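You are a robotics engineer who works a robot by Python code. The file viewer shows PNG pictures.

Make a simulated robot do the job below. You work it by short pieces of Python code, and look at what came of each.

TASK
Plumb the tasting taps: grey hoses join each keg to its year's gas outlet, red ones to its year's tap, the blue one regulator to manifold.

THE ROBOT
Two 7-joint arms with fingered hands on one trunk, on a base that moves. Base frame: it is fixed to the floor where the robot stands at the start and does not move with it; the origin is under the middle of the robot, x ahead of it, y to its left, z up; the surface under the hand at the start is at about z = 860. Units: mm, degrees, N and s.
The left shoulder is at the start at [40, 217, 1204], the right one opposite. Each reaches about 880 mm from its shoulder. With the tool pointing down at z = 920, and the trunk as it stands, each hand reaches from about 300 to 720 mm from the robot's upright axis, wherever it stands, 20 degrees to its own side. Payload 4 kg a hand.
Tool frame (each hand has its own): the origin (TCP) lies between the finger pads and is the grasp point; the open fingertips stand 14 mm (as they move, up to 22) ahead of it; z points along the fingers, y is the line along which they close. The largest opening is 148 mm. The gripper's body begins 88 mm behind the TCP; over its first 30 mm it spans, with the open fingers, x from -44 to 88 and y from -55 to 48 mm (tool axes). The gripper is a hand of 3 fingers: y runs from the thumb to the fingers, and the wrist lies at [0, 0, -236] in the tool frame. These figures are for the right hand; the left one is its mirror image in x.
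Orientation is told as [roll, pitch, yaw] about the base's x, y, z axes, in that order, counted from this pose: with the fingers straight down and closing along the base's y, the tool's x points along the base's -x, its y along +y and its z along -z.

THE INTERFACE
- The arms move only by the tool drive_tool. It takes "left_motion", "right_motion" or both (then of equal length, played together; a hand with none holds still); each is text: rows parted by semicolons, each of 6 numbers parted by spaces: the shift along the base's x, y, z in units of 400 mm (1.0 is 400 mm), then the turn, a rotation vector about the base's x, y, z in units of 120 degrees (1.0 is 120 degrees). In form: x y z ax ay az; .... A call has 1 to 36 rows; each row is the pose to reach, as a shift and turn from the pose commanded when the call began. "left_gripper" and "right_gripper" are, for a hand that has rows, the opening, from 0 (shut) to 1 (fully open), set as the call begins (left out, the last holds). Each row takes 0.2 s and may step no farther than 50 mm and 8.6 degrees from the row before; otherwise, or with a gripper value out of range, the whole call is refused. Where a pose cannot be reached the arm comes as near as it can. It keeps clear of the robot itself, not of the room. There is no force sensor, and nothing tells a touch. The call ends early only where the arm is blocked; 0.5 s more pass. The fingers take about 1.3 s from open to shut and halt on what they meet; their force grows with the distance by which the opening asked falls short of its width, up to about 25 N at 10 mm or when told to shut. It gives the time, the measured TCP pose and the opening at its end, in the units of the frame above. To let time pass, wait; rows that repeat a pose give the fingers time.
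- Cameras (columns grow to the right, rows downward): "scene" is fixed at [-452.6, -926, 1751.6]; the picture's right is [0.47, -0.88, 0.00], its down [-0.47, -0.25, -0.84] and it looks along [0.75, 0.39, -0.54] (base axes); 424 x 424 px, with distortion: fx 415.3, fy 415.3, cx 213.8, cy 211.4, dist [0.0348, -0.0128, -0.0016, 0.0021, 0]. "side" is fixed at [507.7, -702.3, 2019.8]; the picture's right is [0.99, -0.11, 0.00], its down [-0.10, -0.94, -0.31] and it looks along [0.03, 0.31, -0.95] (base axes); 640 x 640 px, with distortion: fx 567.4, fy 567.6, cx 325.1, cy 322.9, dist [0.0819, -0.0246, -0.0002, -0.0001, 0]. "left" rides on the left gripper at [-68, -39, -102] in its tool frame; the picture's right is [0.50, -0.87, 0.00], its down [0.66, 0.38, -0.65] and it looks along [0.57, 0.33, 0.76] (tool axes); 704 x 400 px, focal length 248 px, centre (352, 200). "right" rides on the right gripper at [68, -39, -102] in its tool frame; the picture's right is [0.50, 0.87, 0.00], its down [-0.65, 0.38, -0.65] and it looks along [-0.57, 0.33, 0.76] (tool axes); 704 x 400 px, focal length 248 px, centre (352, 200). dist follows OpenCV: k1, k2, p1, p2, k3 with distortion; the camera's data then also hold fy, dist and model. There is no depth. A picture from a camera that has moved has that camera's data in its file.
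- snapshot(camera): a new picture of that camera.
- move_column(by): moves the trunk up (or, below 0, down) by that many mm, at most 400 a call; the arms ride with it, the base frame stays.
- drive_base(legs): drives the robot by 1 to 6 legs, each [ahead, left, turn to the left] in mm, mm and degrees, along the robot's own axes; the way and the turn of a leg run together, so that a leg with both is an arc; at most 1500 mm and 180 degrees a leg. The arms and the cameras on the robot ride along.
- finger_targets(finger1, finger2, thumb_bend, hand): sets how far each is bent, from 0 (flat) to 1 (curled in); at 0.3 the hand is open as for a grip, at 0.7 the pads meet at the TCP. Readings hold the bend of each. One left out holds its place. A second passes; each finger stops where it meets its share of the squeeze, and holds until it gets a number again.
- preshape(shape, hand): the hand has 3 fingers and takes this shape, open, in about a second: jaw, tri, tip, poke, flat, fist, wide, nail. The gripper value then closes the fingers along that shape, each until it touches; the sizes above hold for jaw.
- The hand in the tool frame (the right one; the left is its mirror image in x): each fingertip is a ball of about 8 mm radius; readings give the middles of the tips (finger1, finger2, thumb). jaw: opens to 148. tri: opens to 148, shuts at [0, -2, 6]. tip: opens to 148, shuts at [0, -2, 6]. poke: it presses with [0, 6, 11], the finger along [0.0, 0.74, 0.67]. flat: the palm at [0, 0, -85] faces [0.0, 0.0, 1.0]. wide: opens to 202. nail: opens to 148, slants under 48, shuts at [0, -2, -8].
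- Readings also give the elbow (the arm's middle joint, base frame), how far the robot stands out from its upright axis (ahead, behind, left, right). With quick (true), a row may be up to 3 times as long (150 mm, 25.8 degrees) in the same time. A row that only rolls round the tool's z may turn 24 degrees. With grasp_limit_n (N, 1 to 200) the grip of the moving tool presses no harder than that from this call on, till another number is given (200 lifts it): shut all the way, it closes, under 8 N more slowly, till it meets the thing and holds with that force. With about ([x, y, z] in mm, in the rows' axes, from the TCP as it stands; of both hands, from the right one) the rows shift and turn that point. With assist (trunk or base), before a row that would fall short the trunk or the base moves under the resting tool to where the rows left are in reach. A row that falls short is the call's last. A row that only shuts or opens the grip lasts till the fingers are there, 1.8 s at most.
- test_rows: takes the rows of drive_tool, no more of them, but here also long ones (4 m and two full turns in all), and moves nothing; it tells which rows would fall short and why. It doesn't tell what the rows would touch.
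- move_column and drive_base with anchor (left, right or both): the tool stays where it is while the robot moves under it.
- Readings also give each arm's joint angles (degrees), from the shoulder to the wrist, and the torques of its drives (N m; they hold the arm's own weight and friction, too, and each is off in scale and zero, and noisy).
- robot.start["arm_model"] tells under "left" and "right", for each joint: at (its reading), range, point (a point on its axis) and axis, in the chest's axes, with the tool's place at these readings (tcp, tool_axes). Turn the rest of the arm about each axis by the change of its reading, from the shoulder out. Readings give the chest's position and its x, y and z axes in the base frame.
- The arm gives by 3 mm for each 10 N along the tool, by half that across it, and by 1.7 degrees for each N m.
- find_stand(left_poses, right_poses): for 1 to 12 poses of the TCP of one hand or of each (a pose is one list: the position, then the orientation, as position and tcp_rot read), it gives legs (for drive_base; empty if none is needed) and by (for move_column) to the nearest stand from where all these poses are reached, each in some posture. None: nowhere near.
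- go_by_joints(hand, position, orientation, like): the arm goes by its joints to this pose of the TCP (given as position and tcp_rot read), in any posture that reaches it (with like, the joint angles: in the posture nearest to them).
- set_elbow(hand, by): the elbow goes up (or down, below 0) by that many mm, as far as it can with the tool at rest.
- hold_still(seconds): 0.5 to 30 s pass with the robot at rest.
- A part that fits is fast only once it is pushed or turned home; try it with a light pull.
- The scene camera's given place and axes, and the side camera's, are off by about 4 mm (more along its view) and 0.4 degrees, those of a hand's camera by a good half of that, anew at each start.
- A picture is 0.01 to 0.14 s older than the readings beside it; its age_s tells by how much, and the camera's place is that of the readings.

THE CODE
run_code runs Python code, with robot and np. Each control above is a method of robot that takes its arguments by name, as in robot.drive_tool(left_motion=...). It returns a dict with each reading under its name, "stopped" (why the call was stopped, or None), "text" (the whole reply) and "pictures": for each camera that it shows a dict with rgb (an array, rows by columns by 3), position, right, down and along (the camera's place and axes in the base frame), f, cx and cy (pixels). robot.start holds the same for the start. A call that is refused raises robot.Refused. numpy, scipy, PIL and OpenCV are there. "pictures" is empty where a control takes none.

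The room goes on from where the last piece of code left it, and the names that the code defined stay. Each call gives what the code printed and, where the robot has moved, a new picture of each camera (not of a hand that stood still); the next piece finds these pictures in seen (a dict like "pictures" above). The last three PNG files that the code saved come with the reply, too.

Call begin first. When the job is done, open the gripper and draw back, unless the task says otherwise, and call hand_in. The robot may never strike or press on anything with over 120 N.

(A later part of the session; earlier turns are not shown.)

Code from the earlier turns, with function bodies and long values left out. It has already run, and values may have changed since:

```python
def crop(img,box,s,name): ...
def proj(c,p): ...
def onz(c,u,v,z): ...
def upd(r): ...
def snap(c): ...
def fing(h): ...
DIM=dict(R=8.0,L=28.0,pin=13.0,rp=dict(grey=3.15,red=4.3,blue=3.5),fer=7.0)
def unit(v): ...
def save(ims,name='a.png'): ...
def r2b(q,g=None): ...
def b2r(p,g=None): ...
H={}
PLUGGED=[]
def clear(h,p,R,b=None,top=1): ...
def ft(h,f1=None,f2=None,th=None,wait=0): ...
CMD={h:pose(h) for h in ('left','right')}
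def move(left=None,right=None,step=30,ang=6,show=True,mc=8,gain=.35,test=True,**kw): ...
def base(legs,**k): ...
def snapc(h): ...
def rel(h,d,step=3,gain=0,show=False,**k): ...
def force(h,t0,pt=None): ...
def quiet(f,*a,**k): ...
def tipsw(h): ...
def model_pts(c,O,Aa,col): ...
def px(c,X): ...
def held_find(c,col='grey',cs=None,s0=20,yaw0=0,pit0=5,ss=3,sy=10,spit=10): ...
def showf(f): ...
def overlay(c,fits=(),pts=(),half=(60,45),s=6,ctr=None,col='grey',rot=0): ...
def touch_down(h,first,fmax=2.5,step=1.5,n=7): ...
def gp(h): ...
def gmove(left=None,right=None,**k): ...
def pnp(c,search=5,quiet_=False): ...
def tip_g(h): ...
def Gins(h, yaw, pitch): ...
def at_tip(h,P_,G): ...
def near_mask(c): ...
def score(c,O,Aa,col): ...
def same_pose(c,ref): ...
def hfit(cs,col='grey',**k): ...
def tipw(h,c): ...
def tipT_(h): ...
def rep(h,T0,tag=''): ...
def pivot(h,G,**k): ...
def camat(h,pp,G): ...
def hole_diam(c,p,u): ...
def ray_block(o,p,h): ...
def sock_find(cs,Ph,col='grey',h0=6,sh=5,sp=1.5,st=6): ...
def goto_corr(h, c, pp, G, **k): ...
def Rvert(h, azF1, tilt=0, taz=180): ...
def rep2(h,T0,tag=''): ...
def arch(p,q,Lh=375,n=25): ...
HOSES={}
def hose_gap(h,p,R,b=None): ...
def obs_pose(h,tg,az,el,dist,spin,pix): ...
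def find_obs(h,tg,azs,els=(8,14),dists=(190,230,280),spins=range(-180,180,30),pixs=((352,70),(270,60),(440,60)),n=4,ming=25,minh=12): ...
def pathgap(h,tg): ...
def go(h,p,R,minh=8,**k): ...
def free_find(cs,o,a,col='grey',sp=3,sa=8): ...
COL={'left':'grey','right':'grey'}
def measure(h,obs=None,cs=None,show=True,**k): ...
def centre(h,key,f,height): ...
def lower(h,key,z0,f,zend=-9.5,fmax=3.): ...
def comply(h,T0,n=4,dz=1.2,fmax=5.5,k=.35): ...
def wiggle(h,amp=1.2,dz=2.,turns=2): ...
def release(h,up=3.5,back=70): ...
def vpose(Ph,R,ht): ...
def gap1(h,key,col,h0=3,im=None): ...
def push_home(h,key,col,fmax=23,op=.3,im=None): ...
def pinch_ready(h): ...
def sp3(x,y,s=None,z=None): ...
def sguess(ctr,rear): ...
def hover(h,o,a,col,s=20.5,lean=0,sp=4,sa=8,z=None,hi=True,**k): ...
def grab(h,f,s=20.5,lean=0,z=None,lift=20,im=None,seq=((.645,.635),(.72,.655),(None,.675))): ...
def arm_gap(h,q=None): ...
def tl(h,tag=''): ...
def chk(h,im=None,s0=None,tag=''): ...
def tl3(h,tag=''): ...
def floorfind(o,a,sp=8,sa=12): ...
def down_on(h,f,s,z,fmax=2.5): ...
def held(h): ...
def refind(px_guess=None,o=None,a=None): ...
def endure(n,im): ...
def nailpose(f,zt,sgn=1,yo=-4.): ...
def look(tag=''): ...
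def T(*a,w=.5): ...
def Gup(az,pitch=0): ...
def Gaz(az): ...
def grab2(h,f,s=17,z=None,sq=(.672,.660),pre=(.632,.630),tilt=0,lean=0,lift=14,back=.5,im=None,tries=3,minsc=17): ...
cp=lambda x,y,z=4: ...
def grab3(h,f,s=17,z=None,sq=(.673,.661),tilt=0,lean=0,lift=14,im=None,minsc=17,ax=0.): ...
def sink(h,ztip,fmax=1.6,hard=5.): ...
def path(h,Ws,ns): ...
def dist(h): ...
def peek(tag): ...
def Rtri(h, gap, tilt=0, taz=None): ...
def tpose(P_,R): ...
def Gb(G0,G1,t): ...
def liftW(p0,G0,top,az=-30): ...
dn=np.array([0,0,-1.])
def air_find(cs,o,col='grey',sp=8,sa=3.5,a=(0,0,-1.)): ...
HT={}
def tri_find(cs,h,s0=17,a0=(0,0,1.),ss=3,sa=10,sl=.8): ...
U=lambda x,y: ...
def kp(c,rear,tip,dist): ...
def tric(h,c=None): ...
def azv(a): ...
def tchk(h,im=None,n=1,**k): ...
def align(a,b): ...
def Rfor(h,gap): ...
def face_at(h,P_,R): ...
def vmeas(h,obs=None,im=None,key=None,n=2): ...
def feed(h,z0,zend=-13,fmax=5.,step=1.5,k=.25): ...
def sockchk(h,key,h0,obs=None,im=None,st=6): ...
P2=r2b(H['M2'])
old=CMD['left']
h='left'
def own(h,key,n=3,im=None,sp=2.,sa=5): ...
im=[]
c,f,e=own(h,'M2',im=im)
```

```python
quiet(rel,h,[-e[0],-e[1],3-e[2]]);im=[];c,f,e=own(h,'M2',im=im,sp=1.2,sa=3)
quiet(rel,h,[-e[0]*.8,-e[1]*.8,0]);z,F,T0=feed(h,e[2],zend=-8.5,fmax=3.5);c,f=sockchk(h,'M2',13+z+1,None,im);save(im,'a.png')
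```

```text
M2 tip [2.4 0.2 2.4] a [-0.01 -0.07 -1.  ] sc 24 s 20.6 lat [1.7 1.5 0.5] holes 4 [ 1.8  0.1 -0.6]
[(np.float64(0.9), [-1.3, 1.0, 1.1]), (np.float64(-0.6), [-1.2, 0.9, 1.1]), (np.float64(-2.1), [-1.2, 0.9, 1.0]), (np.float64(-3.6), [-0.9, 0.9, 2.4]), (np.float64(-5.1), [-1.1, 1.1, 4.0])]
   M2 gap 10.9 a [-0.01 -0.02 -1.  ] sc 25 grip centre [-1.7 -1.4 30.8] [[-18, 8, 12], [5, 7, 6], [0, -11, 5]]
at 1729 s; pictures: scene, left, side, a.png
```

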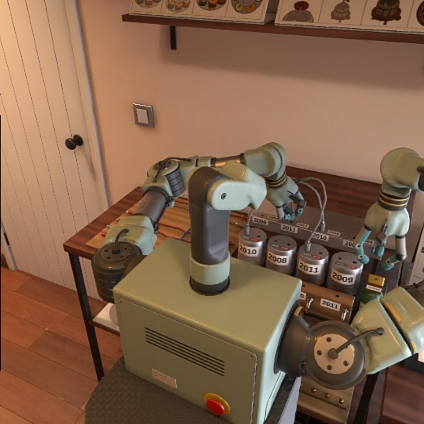

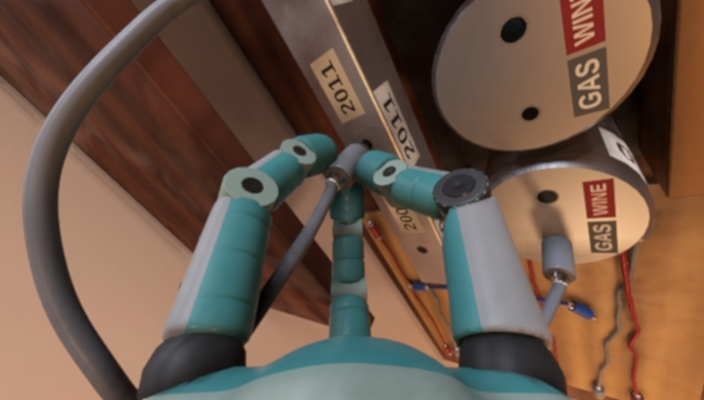

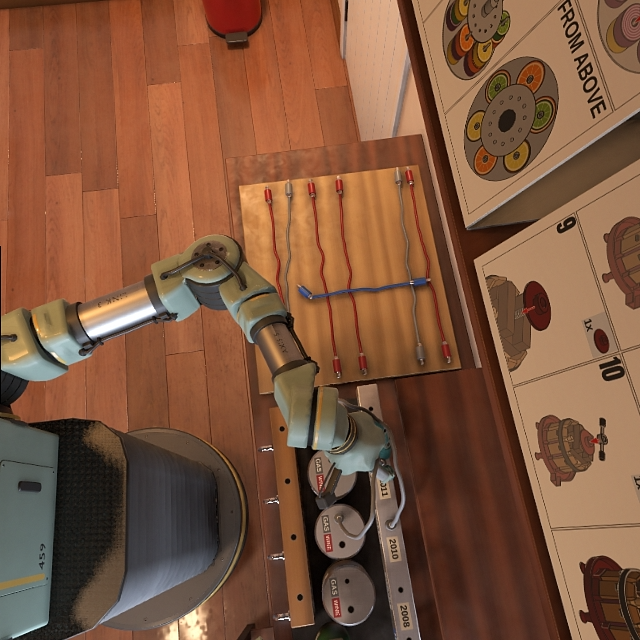

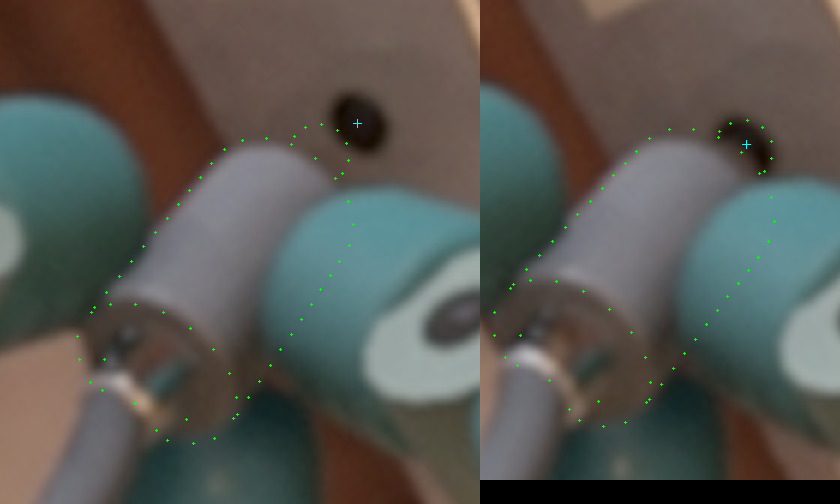

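```python
def zoom(h,key,n=4,half=16,s=14):
    cs=[snapc(h) for i in range(n)];c=pnp(cs[-1],quiet_=True);c=dict(c);c['rgb']=np.mean([x['rgb'] for x in cs],0);uv=proj(c,r2b(H[key])).round().astype(int)
    r=c['rgb'][uv[1]-half:uv[1]+half,uv[0]-half:uv[0]+half];c['rgb']=np.clip((c['rgb']-r.min())/(r.max()-r.min())*255,0,255).astype(np.uint8)
    return overlay(c,pts=[r2b(H[key])],half=(half,half),s=s)
im=[zoom(h,'M2')];wiggle(h,1.5,1.);print(force(h,T0,HT[h]['ot']));im.append(zoom(h,'M2'));c,f=sockchk(h,'M2',9,None,im);save(im,'a.png')
```

```text
[-1.46  0.73  1.37]
   M2 gap 10.5 a [ 0.07 -0.13 -0.99] sc 18 grip centre [-0.4  5.7 27. ] [[-12, 8, 10], [6, 13, 6], [1, -11, 4]]
at 1733 s; pictures: scene, left, side, a.png
```

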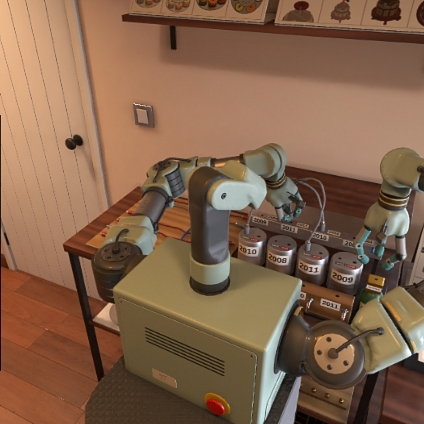

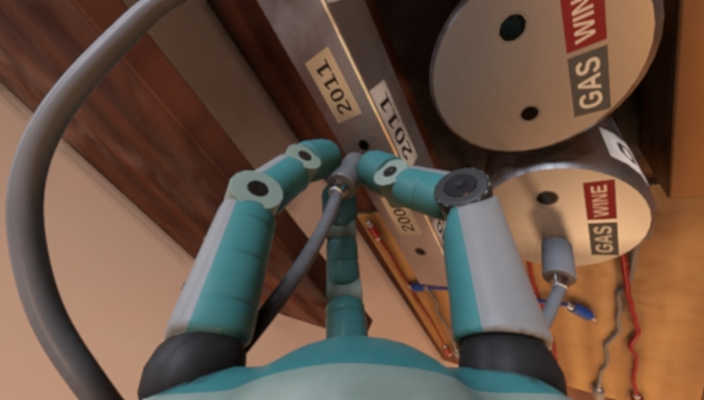

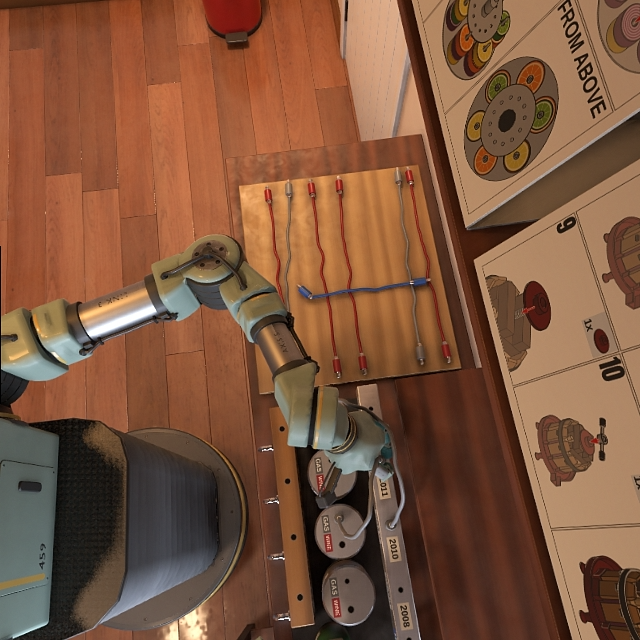

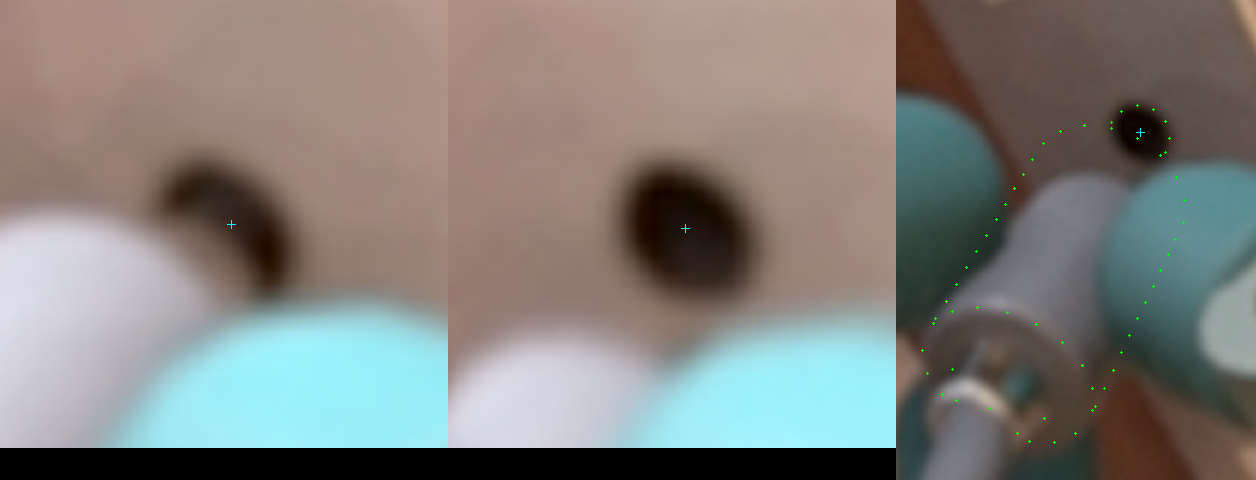

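```python
quiet(rel,h,[0,0,9],step=3);fing(h);im=[];c,f,e=own(h,'M2',im=im,sp=4,sa=8);save(im,'a.png')
HOSES['B']=arch(r2b(H['G3'])+[0,0,34],P2+[0,0,50])
res=find_obs('right',P2+[0,0,6],azs=(-150,-135,-110,-100),els=(8,16,25),dists=(200,260,320),minh=0,ming=15)
```

```text
left fingers gap 9.2 bend [0.64, 0.68, 0.67] tips [[-14.3, 6.8, 9.8], [5.9, 12.7, 5.9], [0.0, -10.8, 5.0]]
   M2 tip [-6.4 -2.5  7.4] a [-0.06 -0.16 -0.99] sc 22 s 16.7 lat [-2.  -4.6 -2.4] holes 4 [-0.1  0.1 -0.8]
at 1734 s; pictures: scene, left, side, a.png
```

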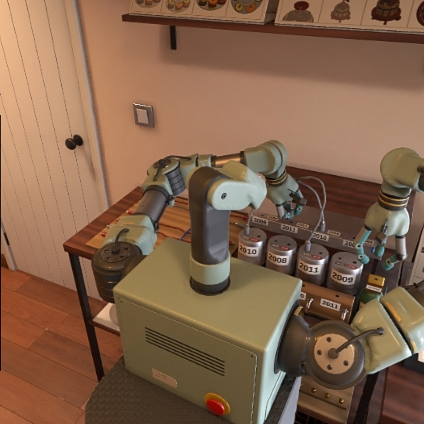

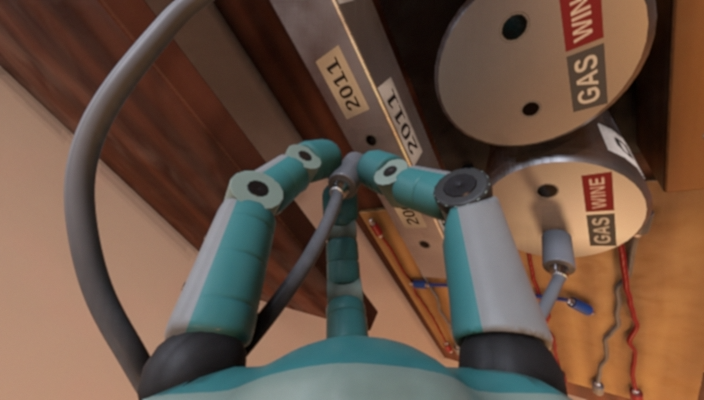

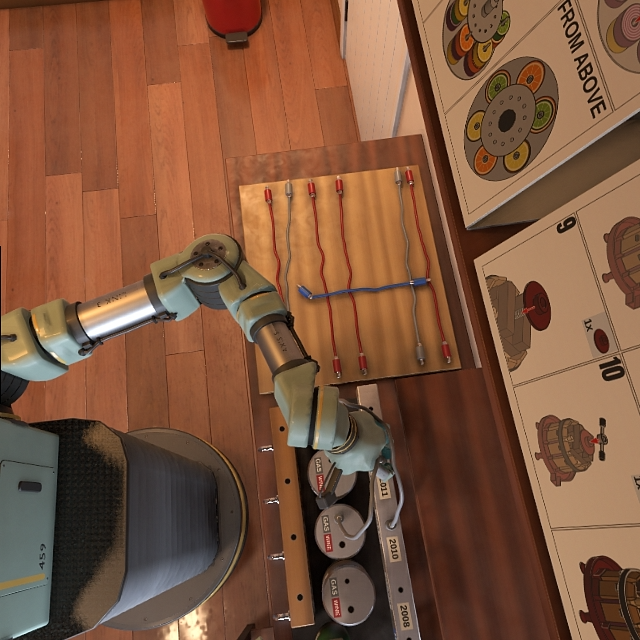

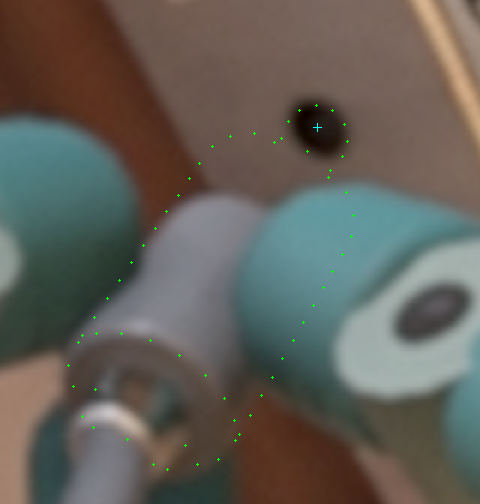

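```python
res=find_obs('right',P2+[0,0,10],azs=(30,45,60,72,80),els=(8,16,25),dists=(200,260,320),minh=8,ming=15)
```

```text
(30, 8, 200, -150, (352, 70)) [ 552.34 -694.8  1100.58] [ 85.  42. -88. 128.  39. -62.  61.] hose 9
(72, 25, 200, -180, (440, 60)) [ 626.94 -705.61 1126.79] [ 95.  36. -84.  93. 103. -54. -37.] hose 12
(30, 16, 200, 120, (270, 60)) [ 496.59 -624.46 1058.31] [ 104.   17. -106.  129.   63.  -92.   -3.] hose 38
(45, 16, 200, 120, (270, 60)) [ 497.73 -653.31 1058.31] [  97.   32. -100.  130.   56.  -71.  -35.] hose 10
at 1734 s; pictures: none, as the robot has not moved
```

```python
res=find_obs('right',P2+[0,0,10],azs=(30,55,65),els=(10,16),dists=(260,300,340),minh=25,ming=35,n=6)
for x in res: print(pathgap('right',(x[6],x[7])),clear('right',x[6],x[7]),np.round(x[7][:,2],2))
```

```text
(55, 16, 260, -150, (440, 60)) [ 576.68 -782.95 1106.54] [ 99.  51. -94. 111.  92. -44.   9.] hose 39
(55, 16, 260, -120, (440, 60)) [ 573.98 -792.25 1074.59] [ 97.  52. -97. 102. 119. -40.   6.] hose 50
(65, 16, 260, -150, (440, 60)) [ 602.9  -785.92 1106.54] [ 94.  49. -88.  97. 117. -48. -23.] hose 37
(55, 10, 260, -150, (440, 60)) [ 573.33 -787.74 1091.68] [ 94.  55. -93. 114.  82. -35.  10.] hose 43
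(65, 10, 260, -150, (440, 60)) [ 600.43 -791.21 1091.68] [ 88.  52. -86.  99. 116. -40. -30.] hose 40
(55, 16, 260, -120, (352, 70)) [ 567.91 -767.71 1109.41] [ 85.  53. -83. 101. 132. -37. -24.] hose 35
39 (45.0, 'man', 'f3_2') [ 0.55  0.6  -0.58]
50 (27.3, 'man', 'f3_2') [ 0.4   0.71 -0.59]
37 (29.1, 'shelf', 'f2_2') [ 0.43  0.69 -0.58]
43 (31.3, 'man', 'f3_2') [ 0.58  0.65 -0.49]
40 (19.7, 'man', 'f3_1') [ 0.46  0.74 -0.49]
35 (47.0, 'man', 'f3_1') [ 0.36  0.85 -0.38]
at 1734 s; pictures: none, as the robot has not moved
```

```python
x=res[0];go('right',x[6],x[7],step=25)
co=pnp(snapc('right'));c=pnp(snapc('left'))
save([overlay(co,pts=[P2],ctr=proj(co,P2+[0,0,22]),half=(42,42),s=8),overlay(c,pts=[P2],ctr=(350,165),half=(42,42),s=8)],'a.png')
```

```text
pnp {'M1': 0.1, 'M2': 0.1, 'M4': 0.1, 'M5': 0.1} shift [-0.32 -0.78 -0.26]
pnp {'W1': 0.1, 'G2': 0.0, 'W2': 0.2, 'M2': 0.3} shift [ 0.72  0.41 -1.51]
at 1736 s; pictures: scene, right, side, a.png
```

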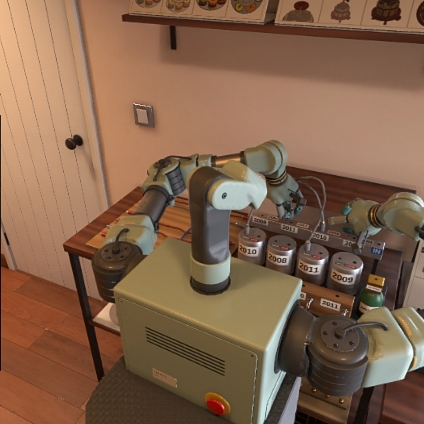

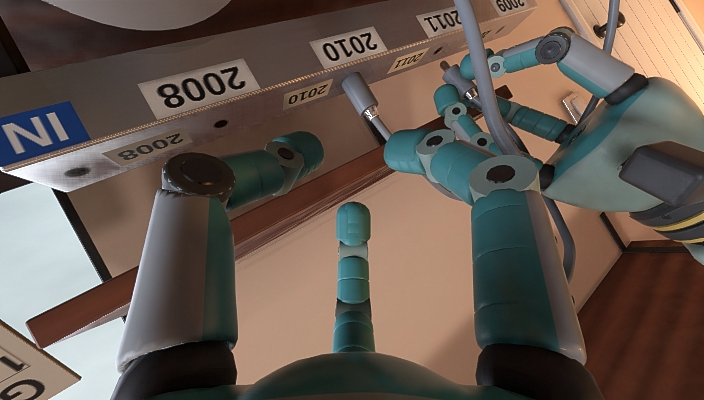

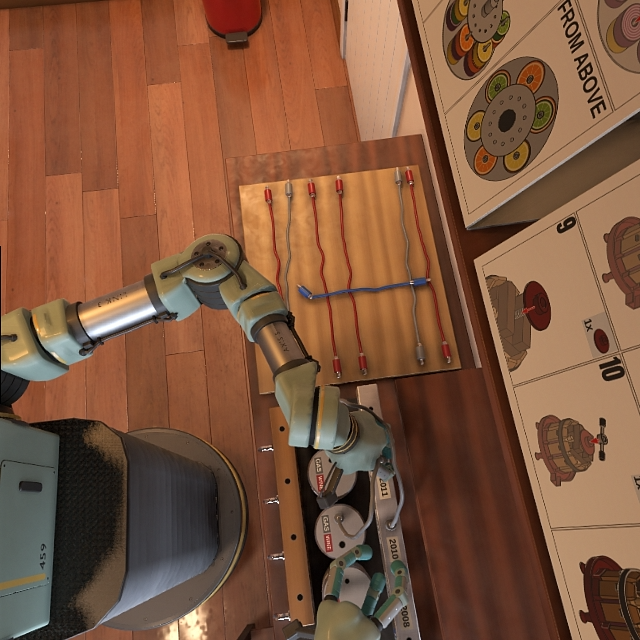

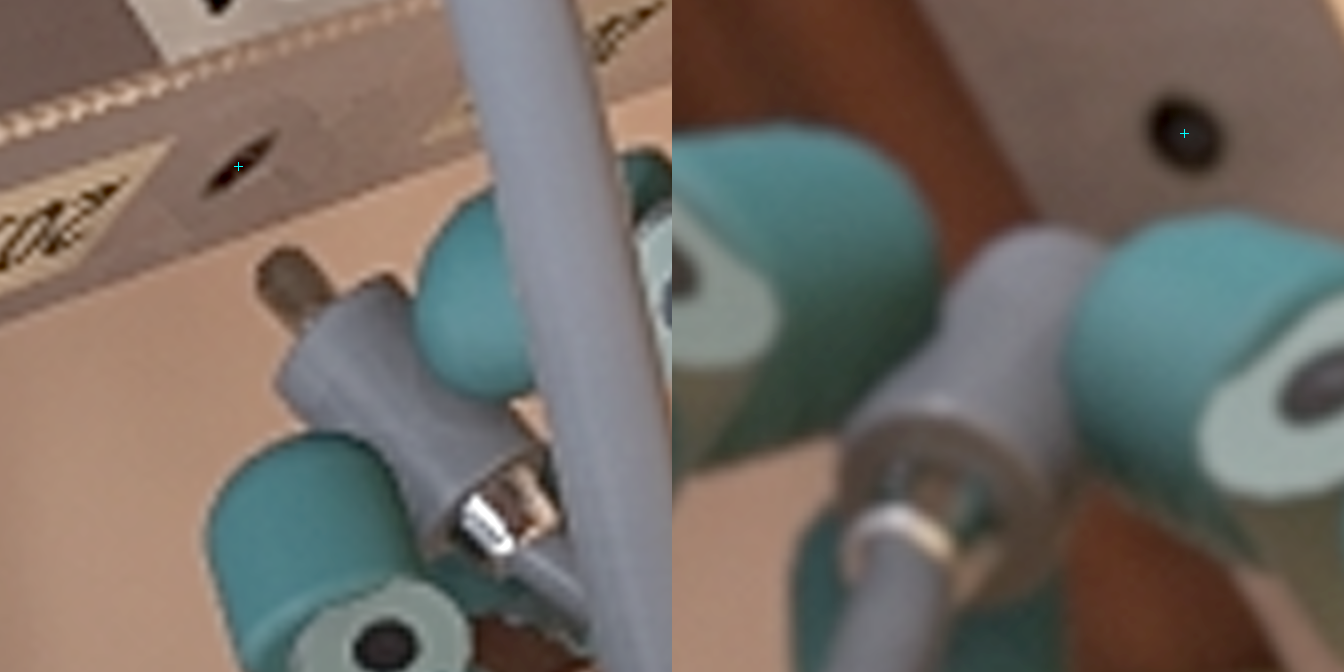

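```python
def two(h,key,obs,im=None,sp=1.5,sa=3,o=None,a=None):
    Ph=r2b(H[key]);c=pnp(snapc(h),quiet_=True);co=pnp(snapc(obs),quiet_=True)
    f=free_find([c,co],c['tp']+c['tR']@HT[h]['ot'] if o is None else o,c['tR']@HT[h]['at'] if a is None else a,COL[h],sp=sp,sa=sa);HT[h].update(ot=c['tR'].T@(f['o']-c['tp']),at=c['tR'].T@f['a'])
    rp=DIM['rp'][COL[h]];e=f['o']+f['a']*(DIM['pin']-rp)-Ph-[0,0,rp];m=tric(h,c);s_=(HT[h]['ot']-m)@HT[h]['at'];HT[h]['s']=s_
    print('  ',key,'tip',e.round(1),'a',f['a'].round(2),'sc %.0f'%f['sc'],'s %.1f'%s_,'lat',(HT[h]['ot']-HT[h]['at']*s_-m).round(1),'holes',c.get('nh'),co.get('nh'),np.round(c['tips']).astype(int).tolist())
    if im is not None: im+=[overlay(c,[f],pts=[Ph],half=(35,40),s=5,col=COL[h]),overlay(co,[f],pts=[Ph],half=(28,33),s=6,col=COL[h])]
    return c,f,e
im=[];c,f,e=two(h,'M2','right',im,sp=3,sa=8,o=P2+[0,1,22],a=unit([.1,.15,-1]));save(im,'a.png')
```

```text
M2 tip [6.4 6.  7.2] a [ 0.22  0.05 -0.97] sc 22 s 16.2 lat [ 1.  -0.8 -0.4] holes 4 4 [[-14, 7, 10], [6, 13, 6], [0, -11, 5]]
at 1736 s; pictures: a.png
```

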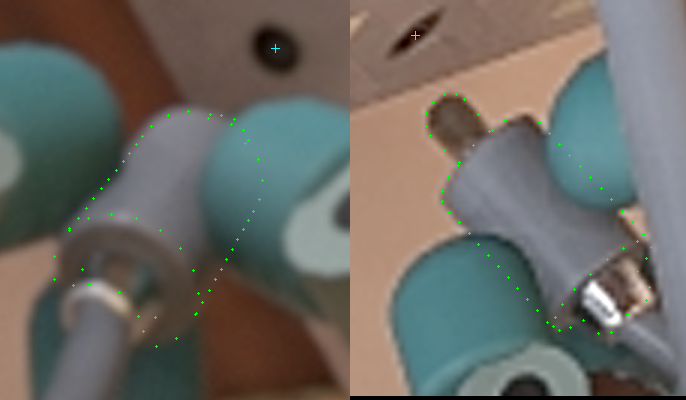

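```python
R=align(f['a'],dn)@CMD[h][1];tg=face_at(h,P2+[0,0,19],R);print(clear(h,*tg,top=2));move(left=tg,step=5,ang=3,mc=3,show=False)
im=[];c,f,e=two(h,'M2','right',im,sp=2.5,sa=6);save(im,'a.png')
```

```text
[(19.8, 'shelf', 'f2_1'), (24.3, 'man', 'f3_2')]
   M2 tip [ 1.  -1.   4.5] a [ 0.  0. -1.] sc 20 s 15.2 lat [ 1.  -0.1 -0.3] holes 5 4 [[-14, 7, 10], [5, 12, 6], [-1, -12, 5]]
at 1738 s; pictures: scene, left, side, a.png
```

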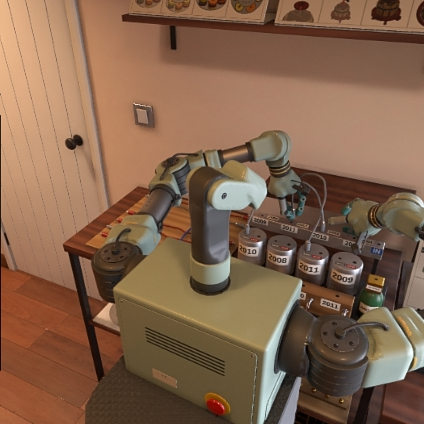

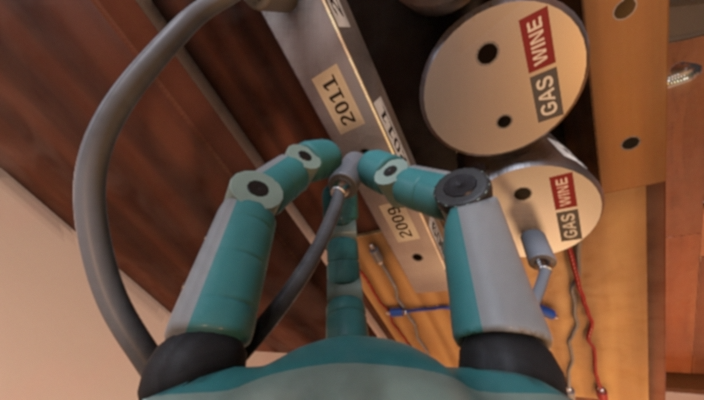

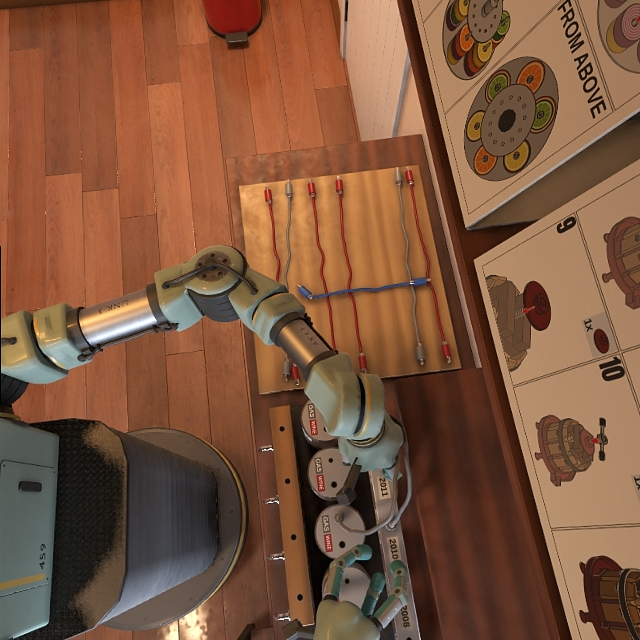

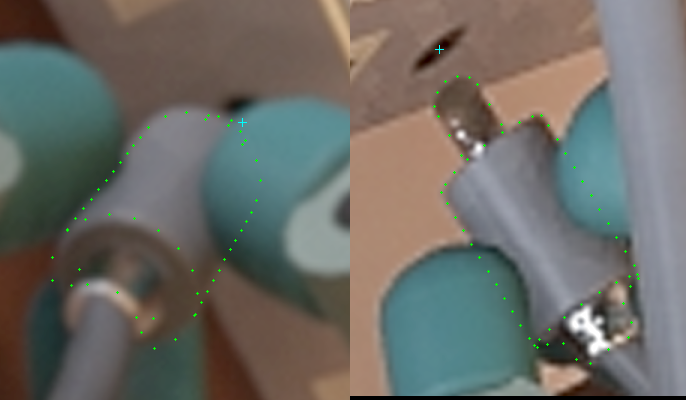

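```python
quiet(rel,h,[-e[0],-e[1],-2.]);c,f,e=two(h,'M2','right');quiet(rel,h,[-e[0]*.7,-e[1]*.7,0])
z,F,T0=feed(h,e[2],zend=-8.5,fmax=3.5,step=1.2);im=[];c,f,e=two(h,'M2','right',im);save(im,'a.png')
```

```text
M2 tip [0.4 2.4 6.6] a [-0.06 -0.06 -1.  ] sc 11 s 11.3 lat [-0.1  5.   1.4] holes 5 3 [[-6, 3, 6], [7, 6, 6], [0, -10, 5]]
[(np.float64(5.4), [-0.1, 0.1, -0.0]), (np.float64(4.2), [-0.1, 0.2, 0.2]), (np.float64(3.0), [0.2, -0.0, 0.1]), (np.float64(1.8), [0.1, 0.1, 0.0]), (np.float64(0.6), [0.3, -0.1, -0.1]), (np.float64(-0.6), [-0.4, 0.5, 0.6]), (np.float64(-1.8), [0.3, -0.0, -0.2]), (np.float64(-3.0), [0.1, 0.1, 0.0]), (np.float64(-4.2), [1.4, -0.7, -1.0]), (np.float64(-5.4), [-0.5, 0.5, 0.5]), (np.float64(-6.6), [0.0, 0.3, 0.3]), (np.float64(-7.8), [0.0, 0.1, 0.0]), (np.float64(-8.5), [-0.2, 0.2, 0.4])]
   M2 tip [ 3.2 -4.9 -4.2] a [-0.   -0.15 -0.99] sc 14 s 7.1 lat [-6.6  7.3  2.2] holes 5 3 [[-4, 3, 6], [10, 6, 6], [0, -13, 6]]
at 1748 s; pictures: scene, left, side, a.png
```

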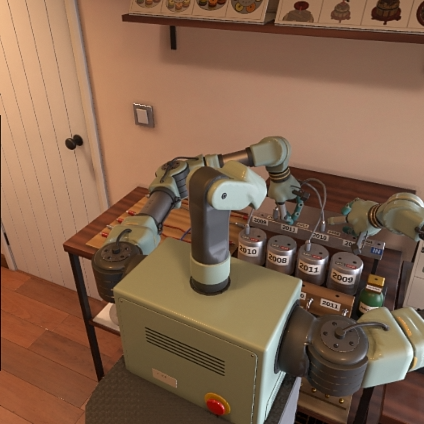

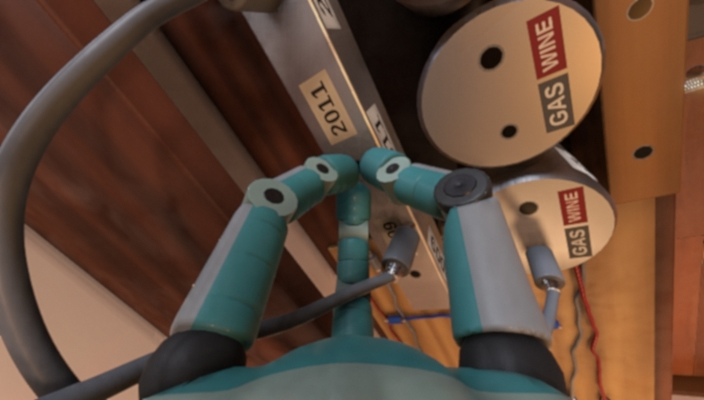

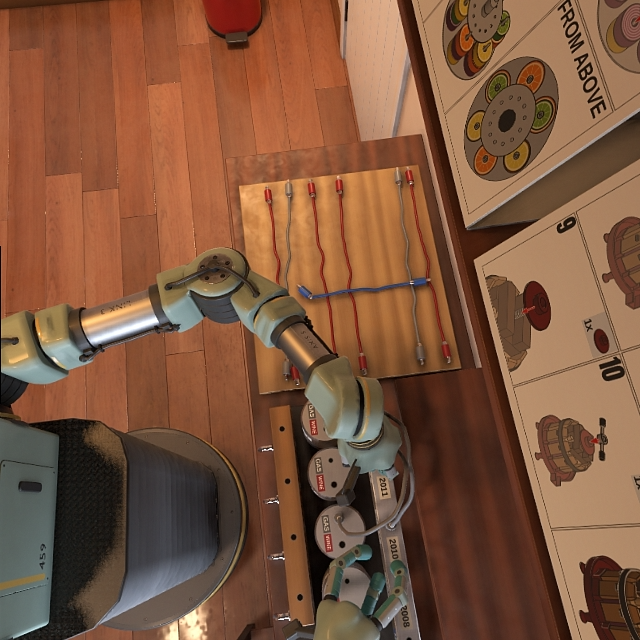

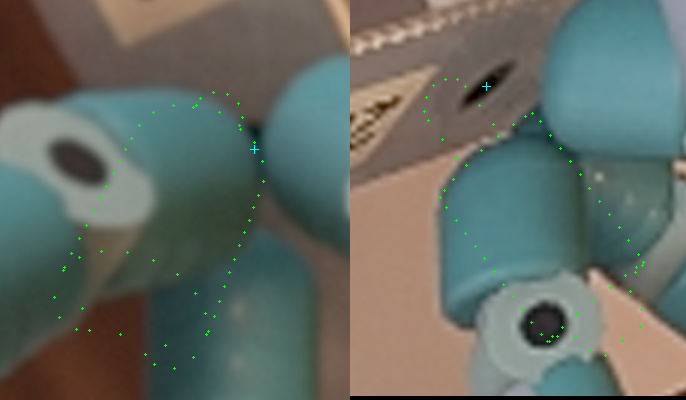

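```python
c=pnp(snapc('left'));co=pnp(snapc('right'))
m=onz(c,402,250,1060);print(m);f=air_find([c],m+dn*13,sp=8,sa=12);print(f['o'],f['a'],f['sc'],b2r(f['o']))
save([overlay(c,[f],half=(60,60),s=5),overlay(co,[f],ctr=(490,80),half=(100,75),s=4)],'a.png')
s_=snap('scene')['rgb'];crop(s_,(240,140,350,250),7,'b.png')
```

```text
pnp {'T1': 0.1, 'W1': 0.1, 'M1': 0.3, 'G2': 0.1, 'W2': 0.1} shift [ 1.18  0.17 -1.07]
pnp {'M2': 0.0, 'M4': 0.1, 'M5': 0.1} shift [ 0.36 -0.9   0.48]
[ 591.8  -587.16 1060.  ]
[ 594.01 -581.12 1039.49] [-0.17 -0.02 -0.98] 26.621795436031732 [  41.17  151.88 1036.72]
at 1748 s; pictures: a.png, b.png
```

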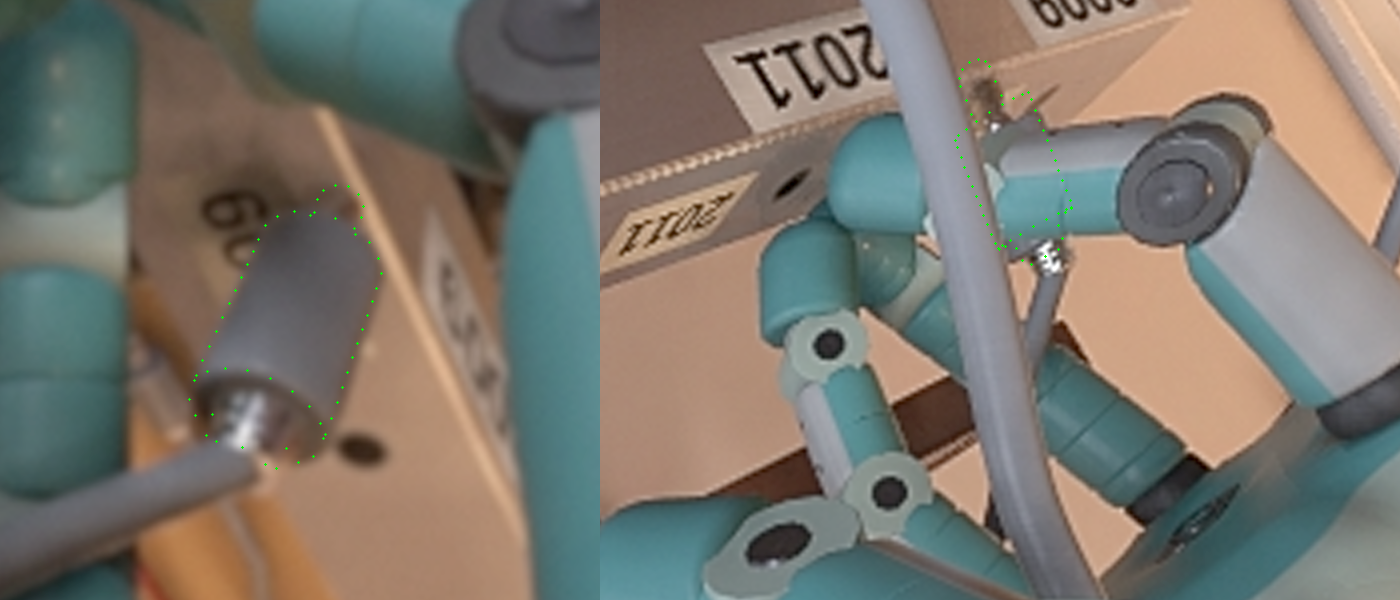

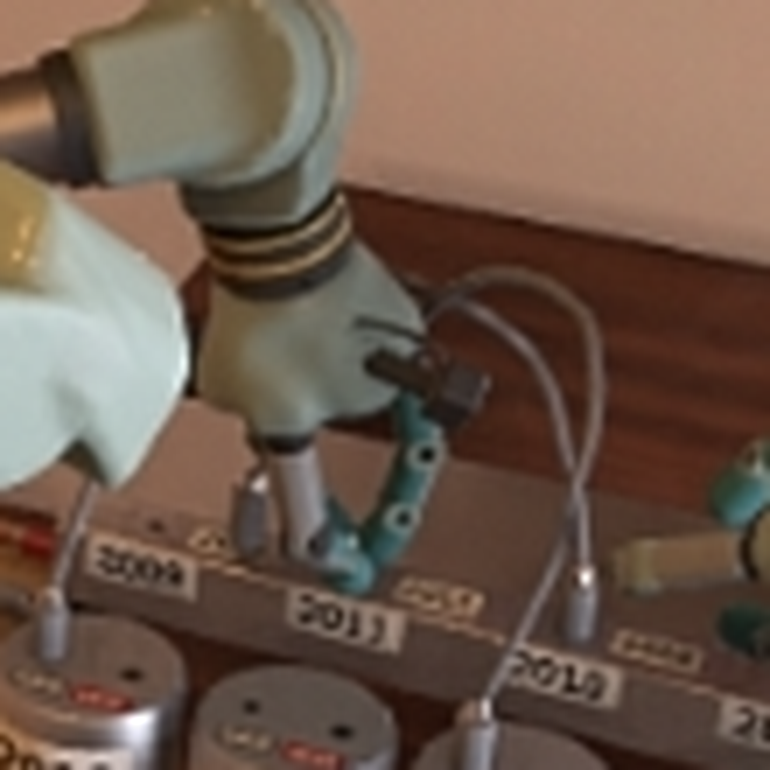

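```python
ft(h,.71,.71,.70);fing(h);quiet(rel,h,[-8,10,65],step=4);upd(robot.hold_still(seconds=1))
c=snapc('left');co=snapc('right');save([overlay(c,ctr=(352,180),half=(110,90),s=3),overlay(co,ctr=(480,120),half=(120,110),s=3)],'a.png')
crop(snap('scene')['rgb'],(240,130,350,240),7,'b.png')
```

```text
left fingers gap 0.1 bend [0.7, 0.7, 0.7] tips [[-6.8, 3.2, 5.1], [8.0, 3.3, 6.5], [0.4, -9.4, 6.7]]
at 1755 s; pictures: scene, left, side, a.png, b.png
```

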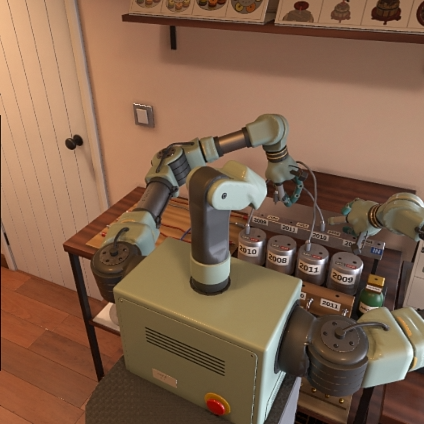

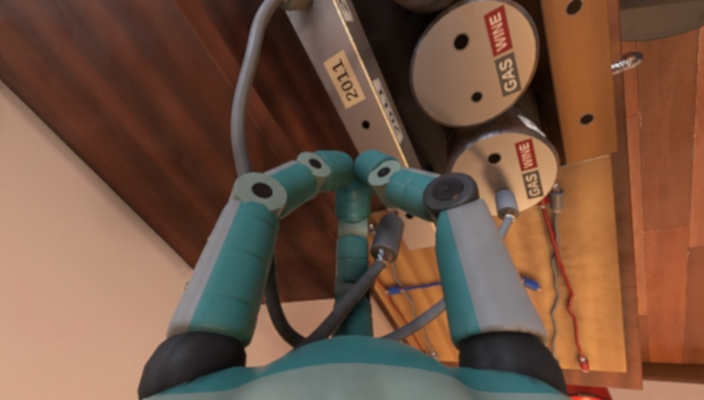

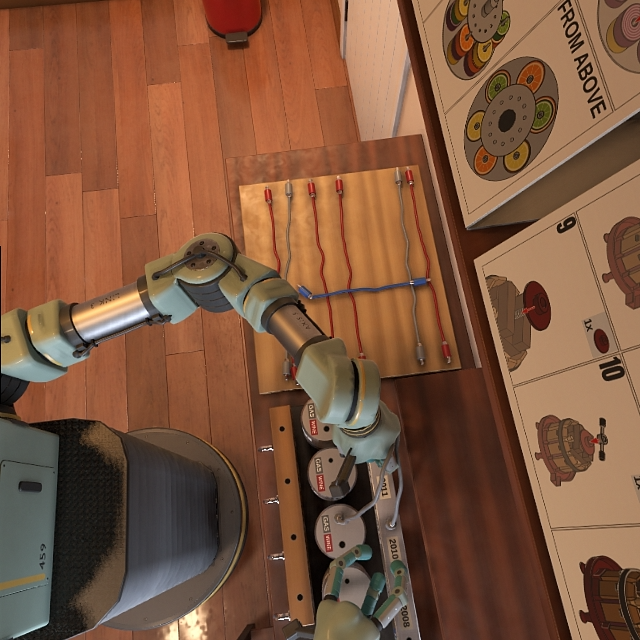

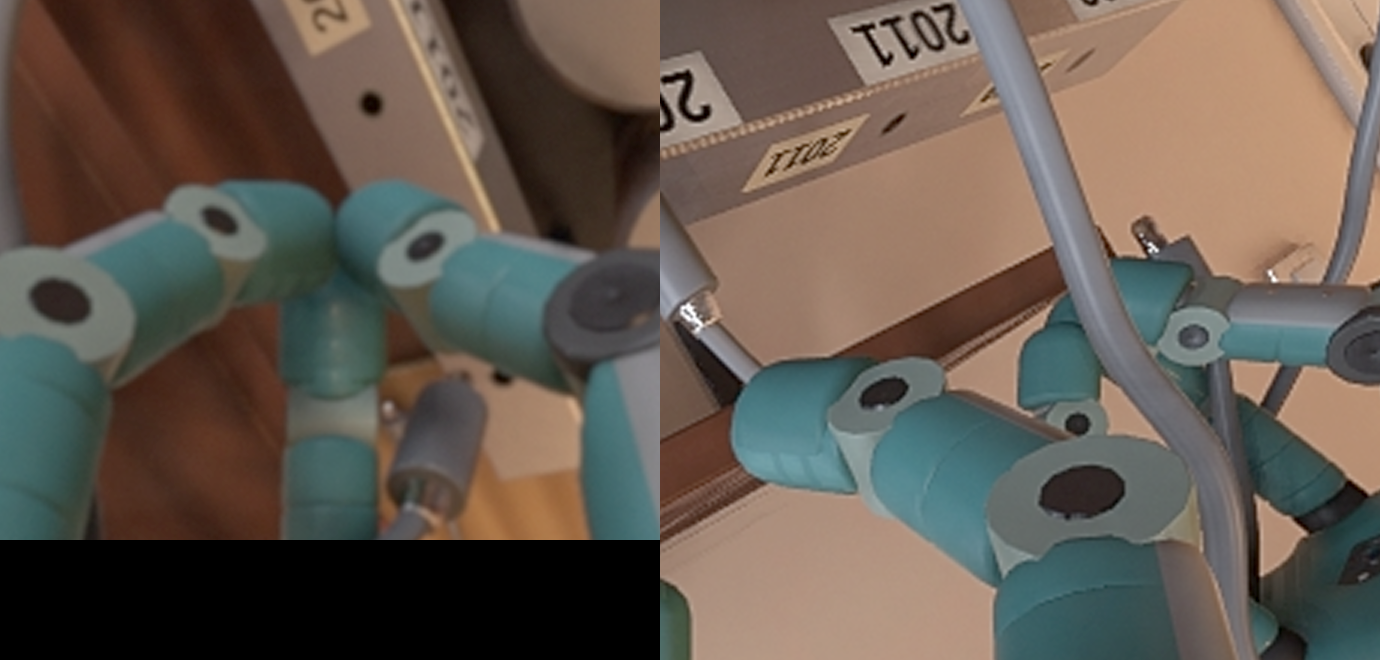

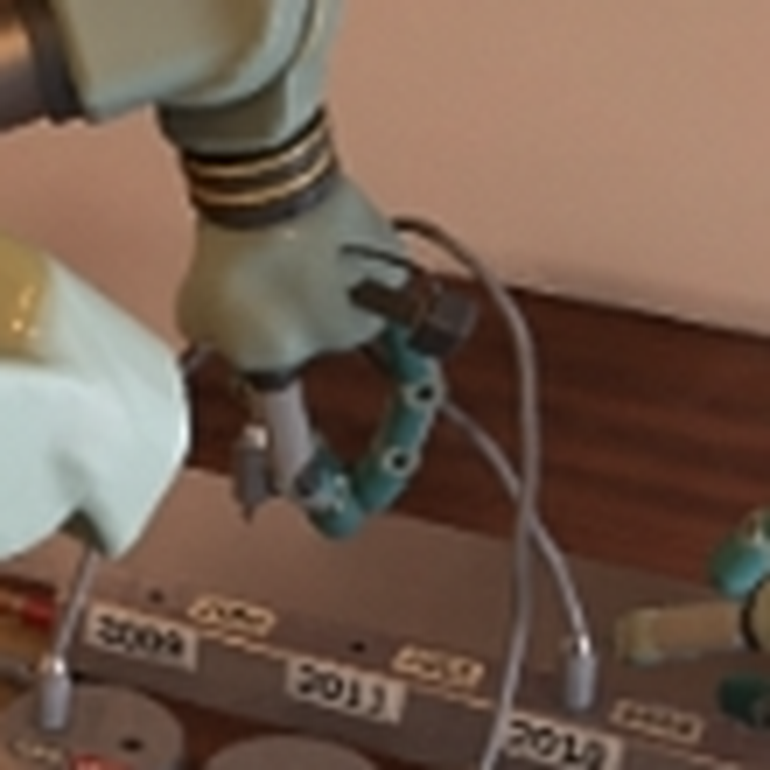

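```python
m=onz(c,388,238,1118);f=air_find([c],m+dn*13,sp=10,sa=10);print(f['o'],f['a'],f['sc'],'tips',tipsw(h).round(),np.degrees(np.arccos(-CMD[h][1][2,2])))
R=Rtri(h,0,20,125);p,R0_=CMD[h];piv=p-R0_[:,2]*95;tg=(piv+R[:,2]*95,R);print(tg[0],clear(h,*tg))
move(left=tg,step=4,ang=2,show=False);upd(robot.hold_still(seconds=1))
c=pnp(snapc('left'));co=pnp(snapc('right'));f=air_find([c],f['o'],sp=10,sa=10);print(f['o'],f['a'],f['sc'],'tips',tipsw(h).round())
save([overlay(c,[f],ctr=(372,210),half=(90,90),s=3),overlay(co,[f],ctr=(480,120),half=(120,110),s=3)],'a.png')
```

```text
[ 595.33 -575.56 1097.47] [-0.04 -0.03 -1.  ] 29.065744953426968 tips [[ 599. -632. 1119.]
 [ 601. -619. 1117.]
 [ 587. -626. 1113.]] 18.381514924192956
[ 594.07 -627.02 1122.57] (44.4, 'shelf', 'f2_1')
pnp {'T1': 0.0, 'W1': 0.0, 'T2': 0.0, 'G2': 0.0, 'W2': 0.0, 'M2': 0.1} shift [ 0.65 -0.38  0.19]
pnp {'M1': 0.1, 'M2': 0.1, 'M4': 0.1, 'M5': 0.1} shift [ 0.25 -0.87  0.47]
[ 597.   -576.46 1092.86] [-0.06 -0.05 -1.  ] 27.99175435319758 tips [[ 597. -635. 1120.]
 [ 599. -622. 1118.]
 [ 586. -629. 1114.]]
at 1760 s; pictures: scene, left, side, a.png
```

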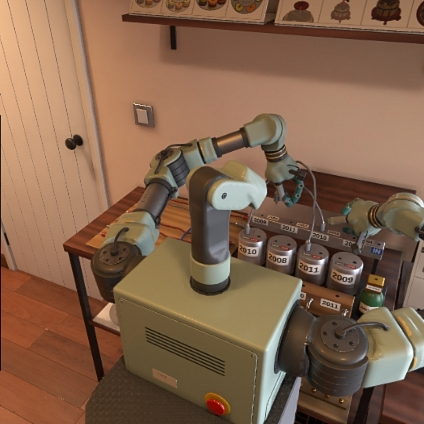

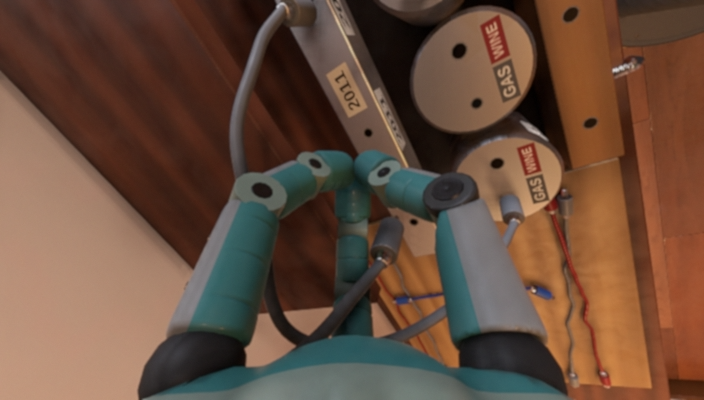

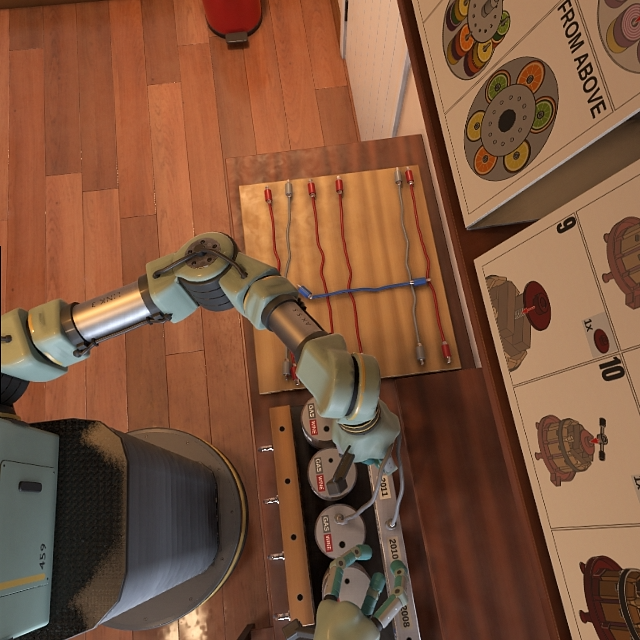

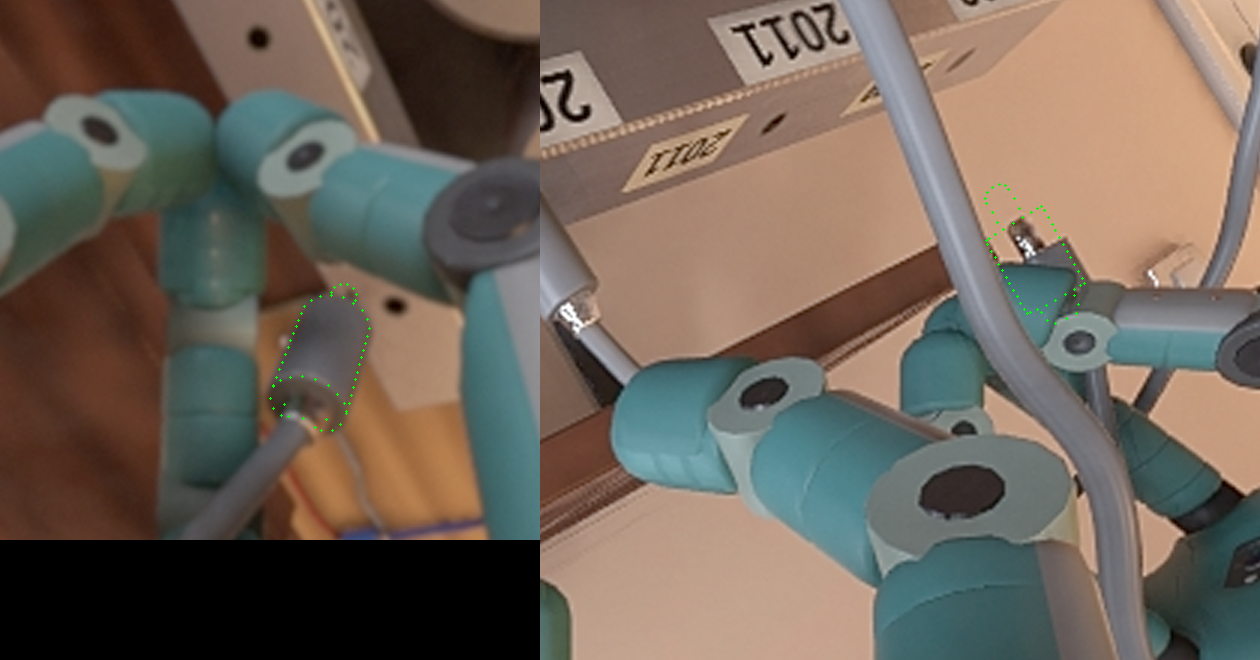

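```python
import inspect
from PIL import Image
cl=snapc('left');cr=snapc('right');cs_=robot.snapshot(camera='scene')['pictures']['scene']
Image.fromarray(cl['rgb']).resize((1408,800),Image.LANCZOS).save('a.png')
Image.fromarray(cr['rgb']).resize((1408,800),Image.LANCZOS).save('b.png')
sd=robot.snapshot(camera='side')['pictures']['side']
Image.fromarray(sd['rgb'][200:560,200:560]).resize((1080,1080),Image.LANCZOS).save('c.png')
print(tipsw('left'),HT['left'],P2)
```

```text
[[ 596.81 -635.12 1120.33]
 [ 599.25 -622.16 1117.5 ]
 [ 585.81 -628.86 1114.25]] {'o': array([ 439.56, -569.2 , 1088.78]), 'a': array([ 0.  ,  0.01, -1.  ]), 'x': array([-0.67,  0.23,  0.76, -0.37,  0.1 ]), 'sc': 20.802336509333035, 's': np.float64(7.094459692245886), 'ot': array([-1.45,  2.64, 15.13]), 'at': array([ 0.1 , -0.21,  0.97])} [ 606.75 -634.59 1033.4 ]
at 1761 s; pictures: a.png, b.png, c.png
```

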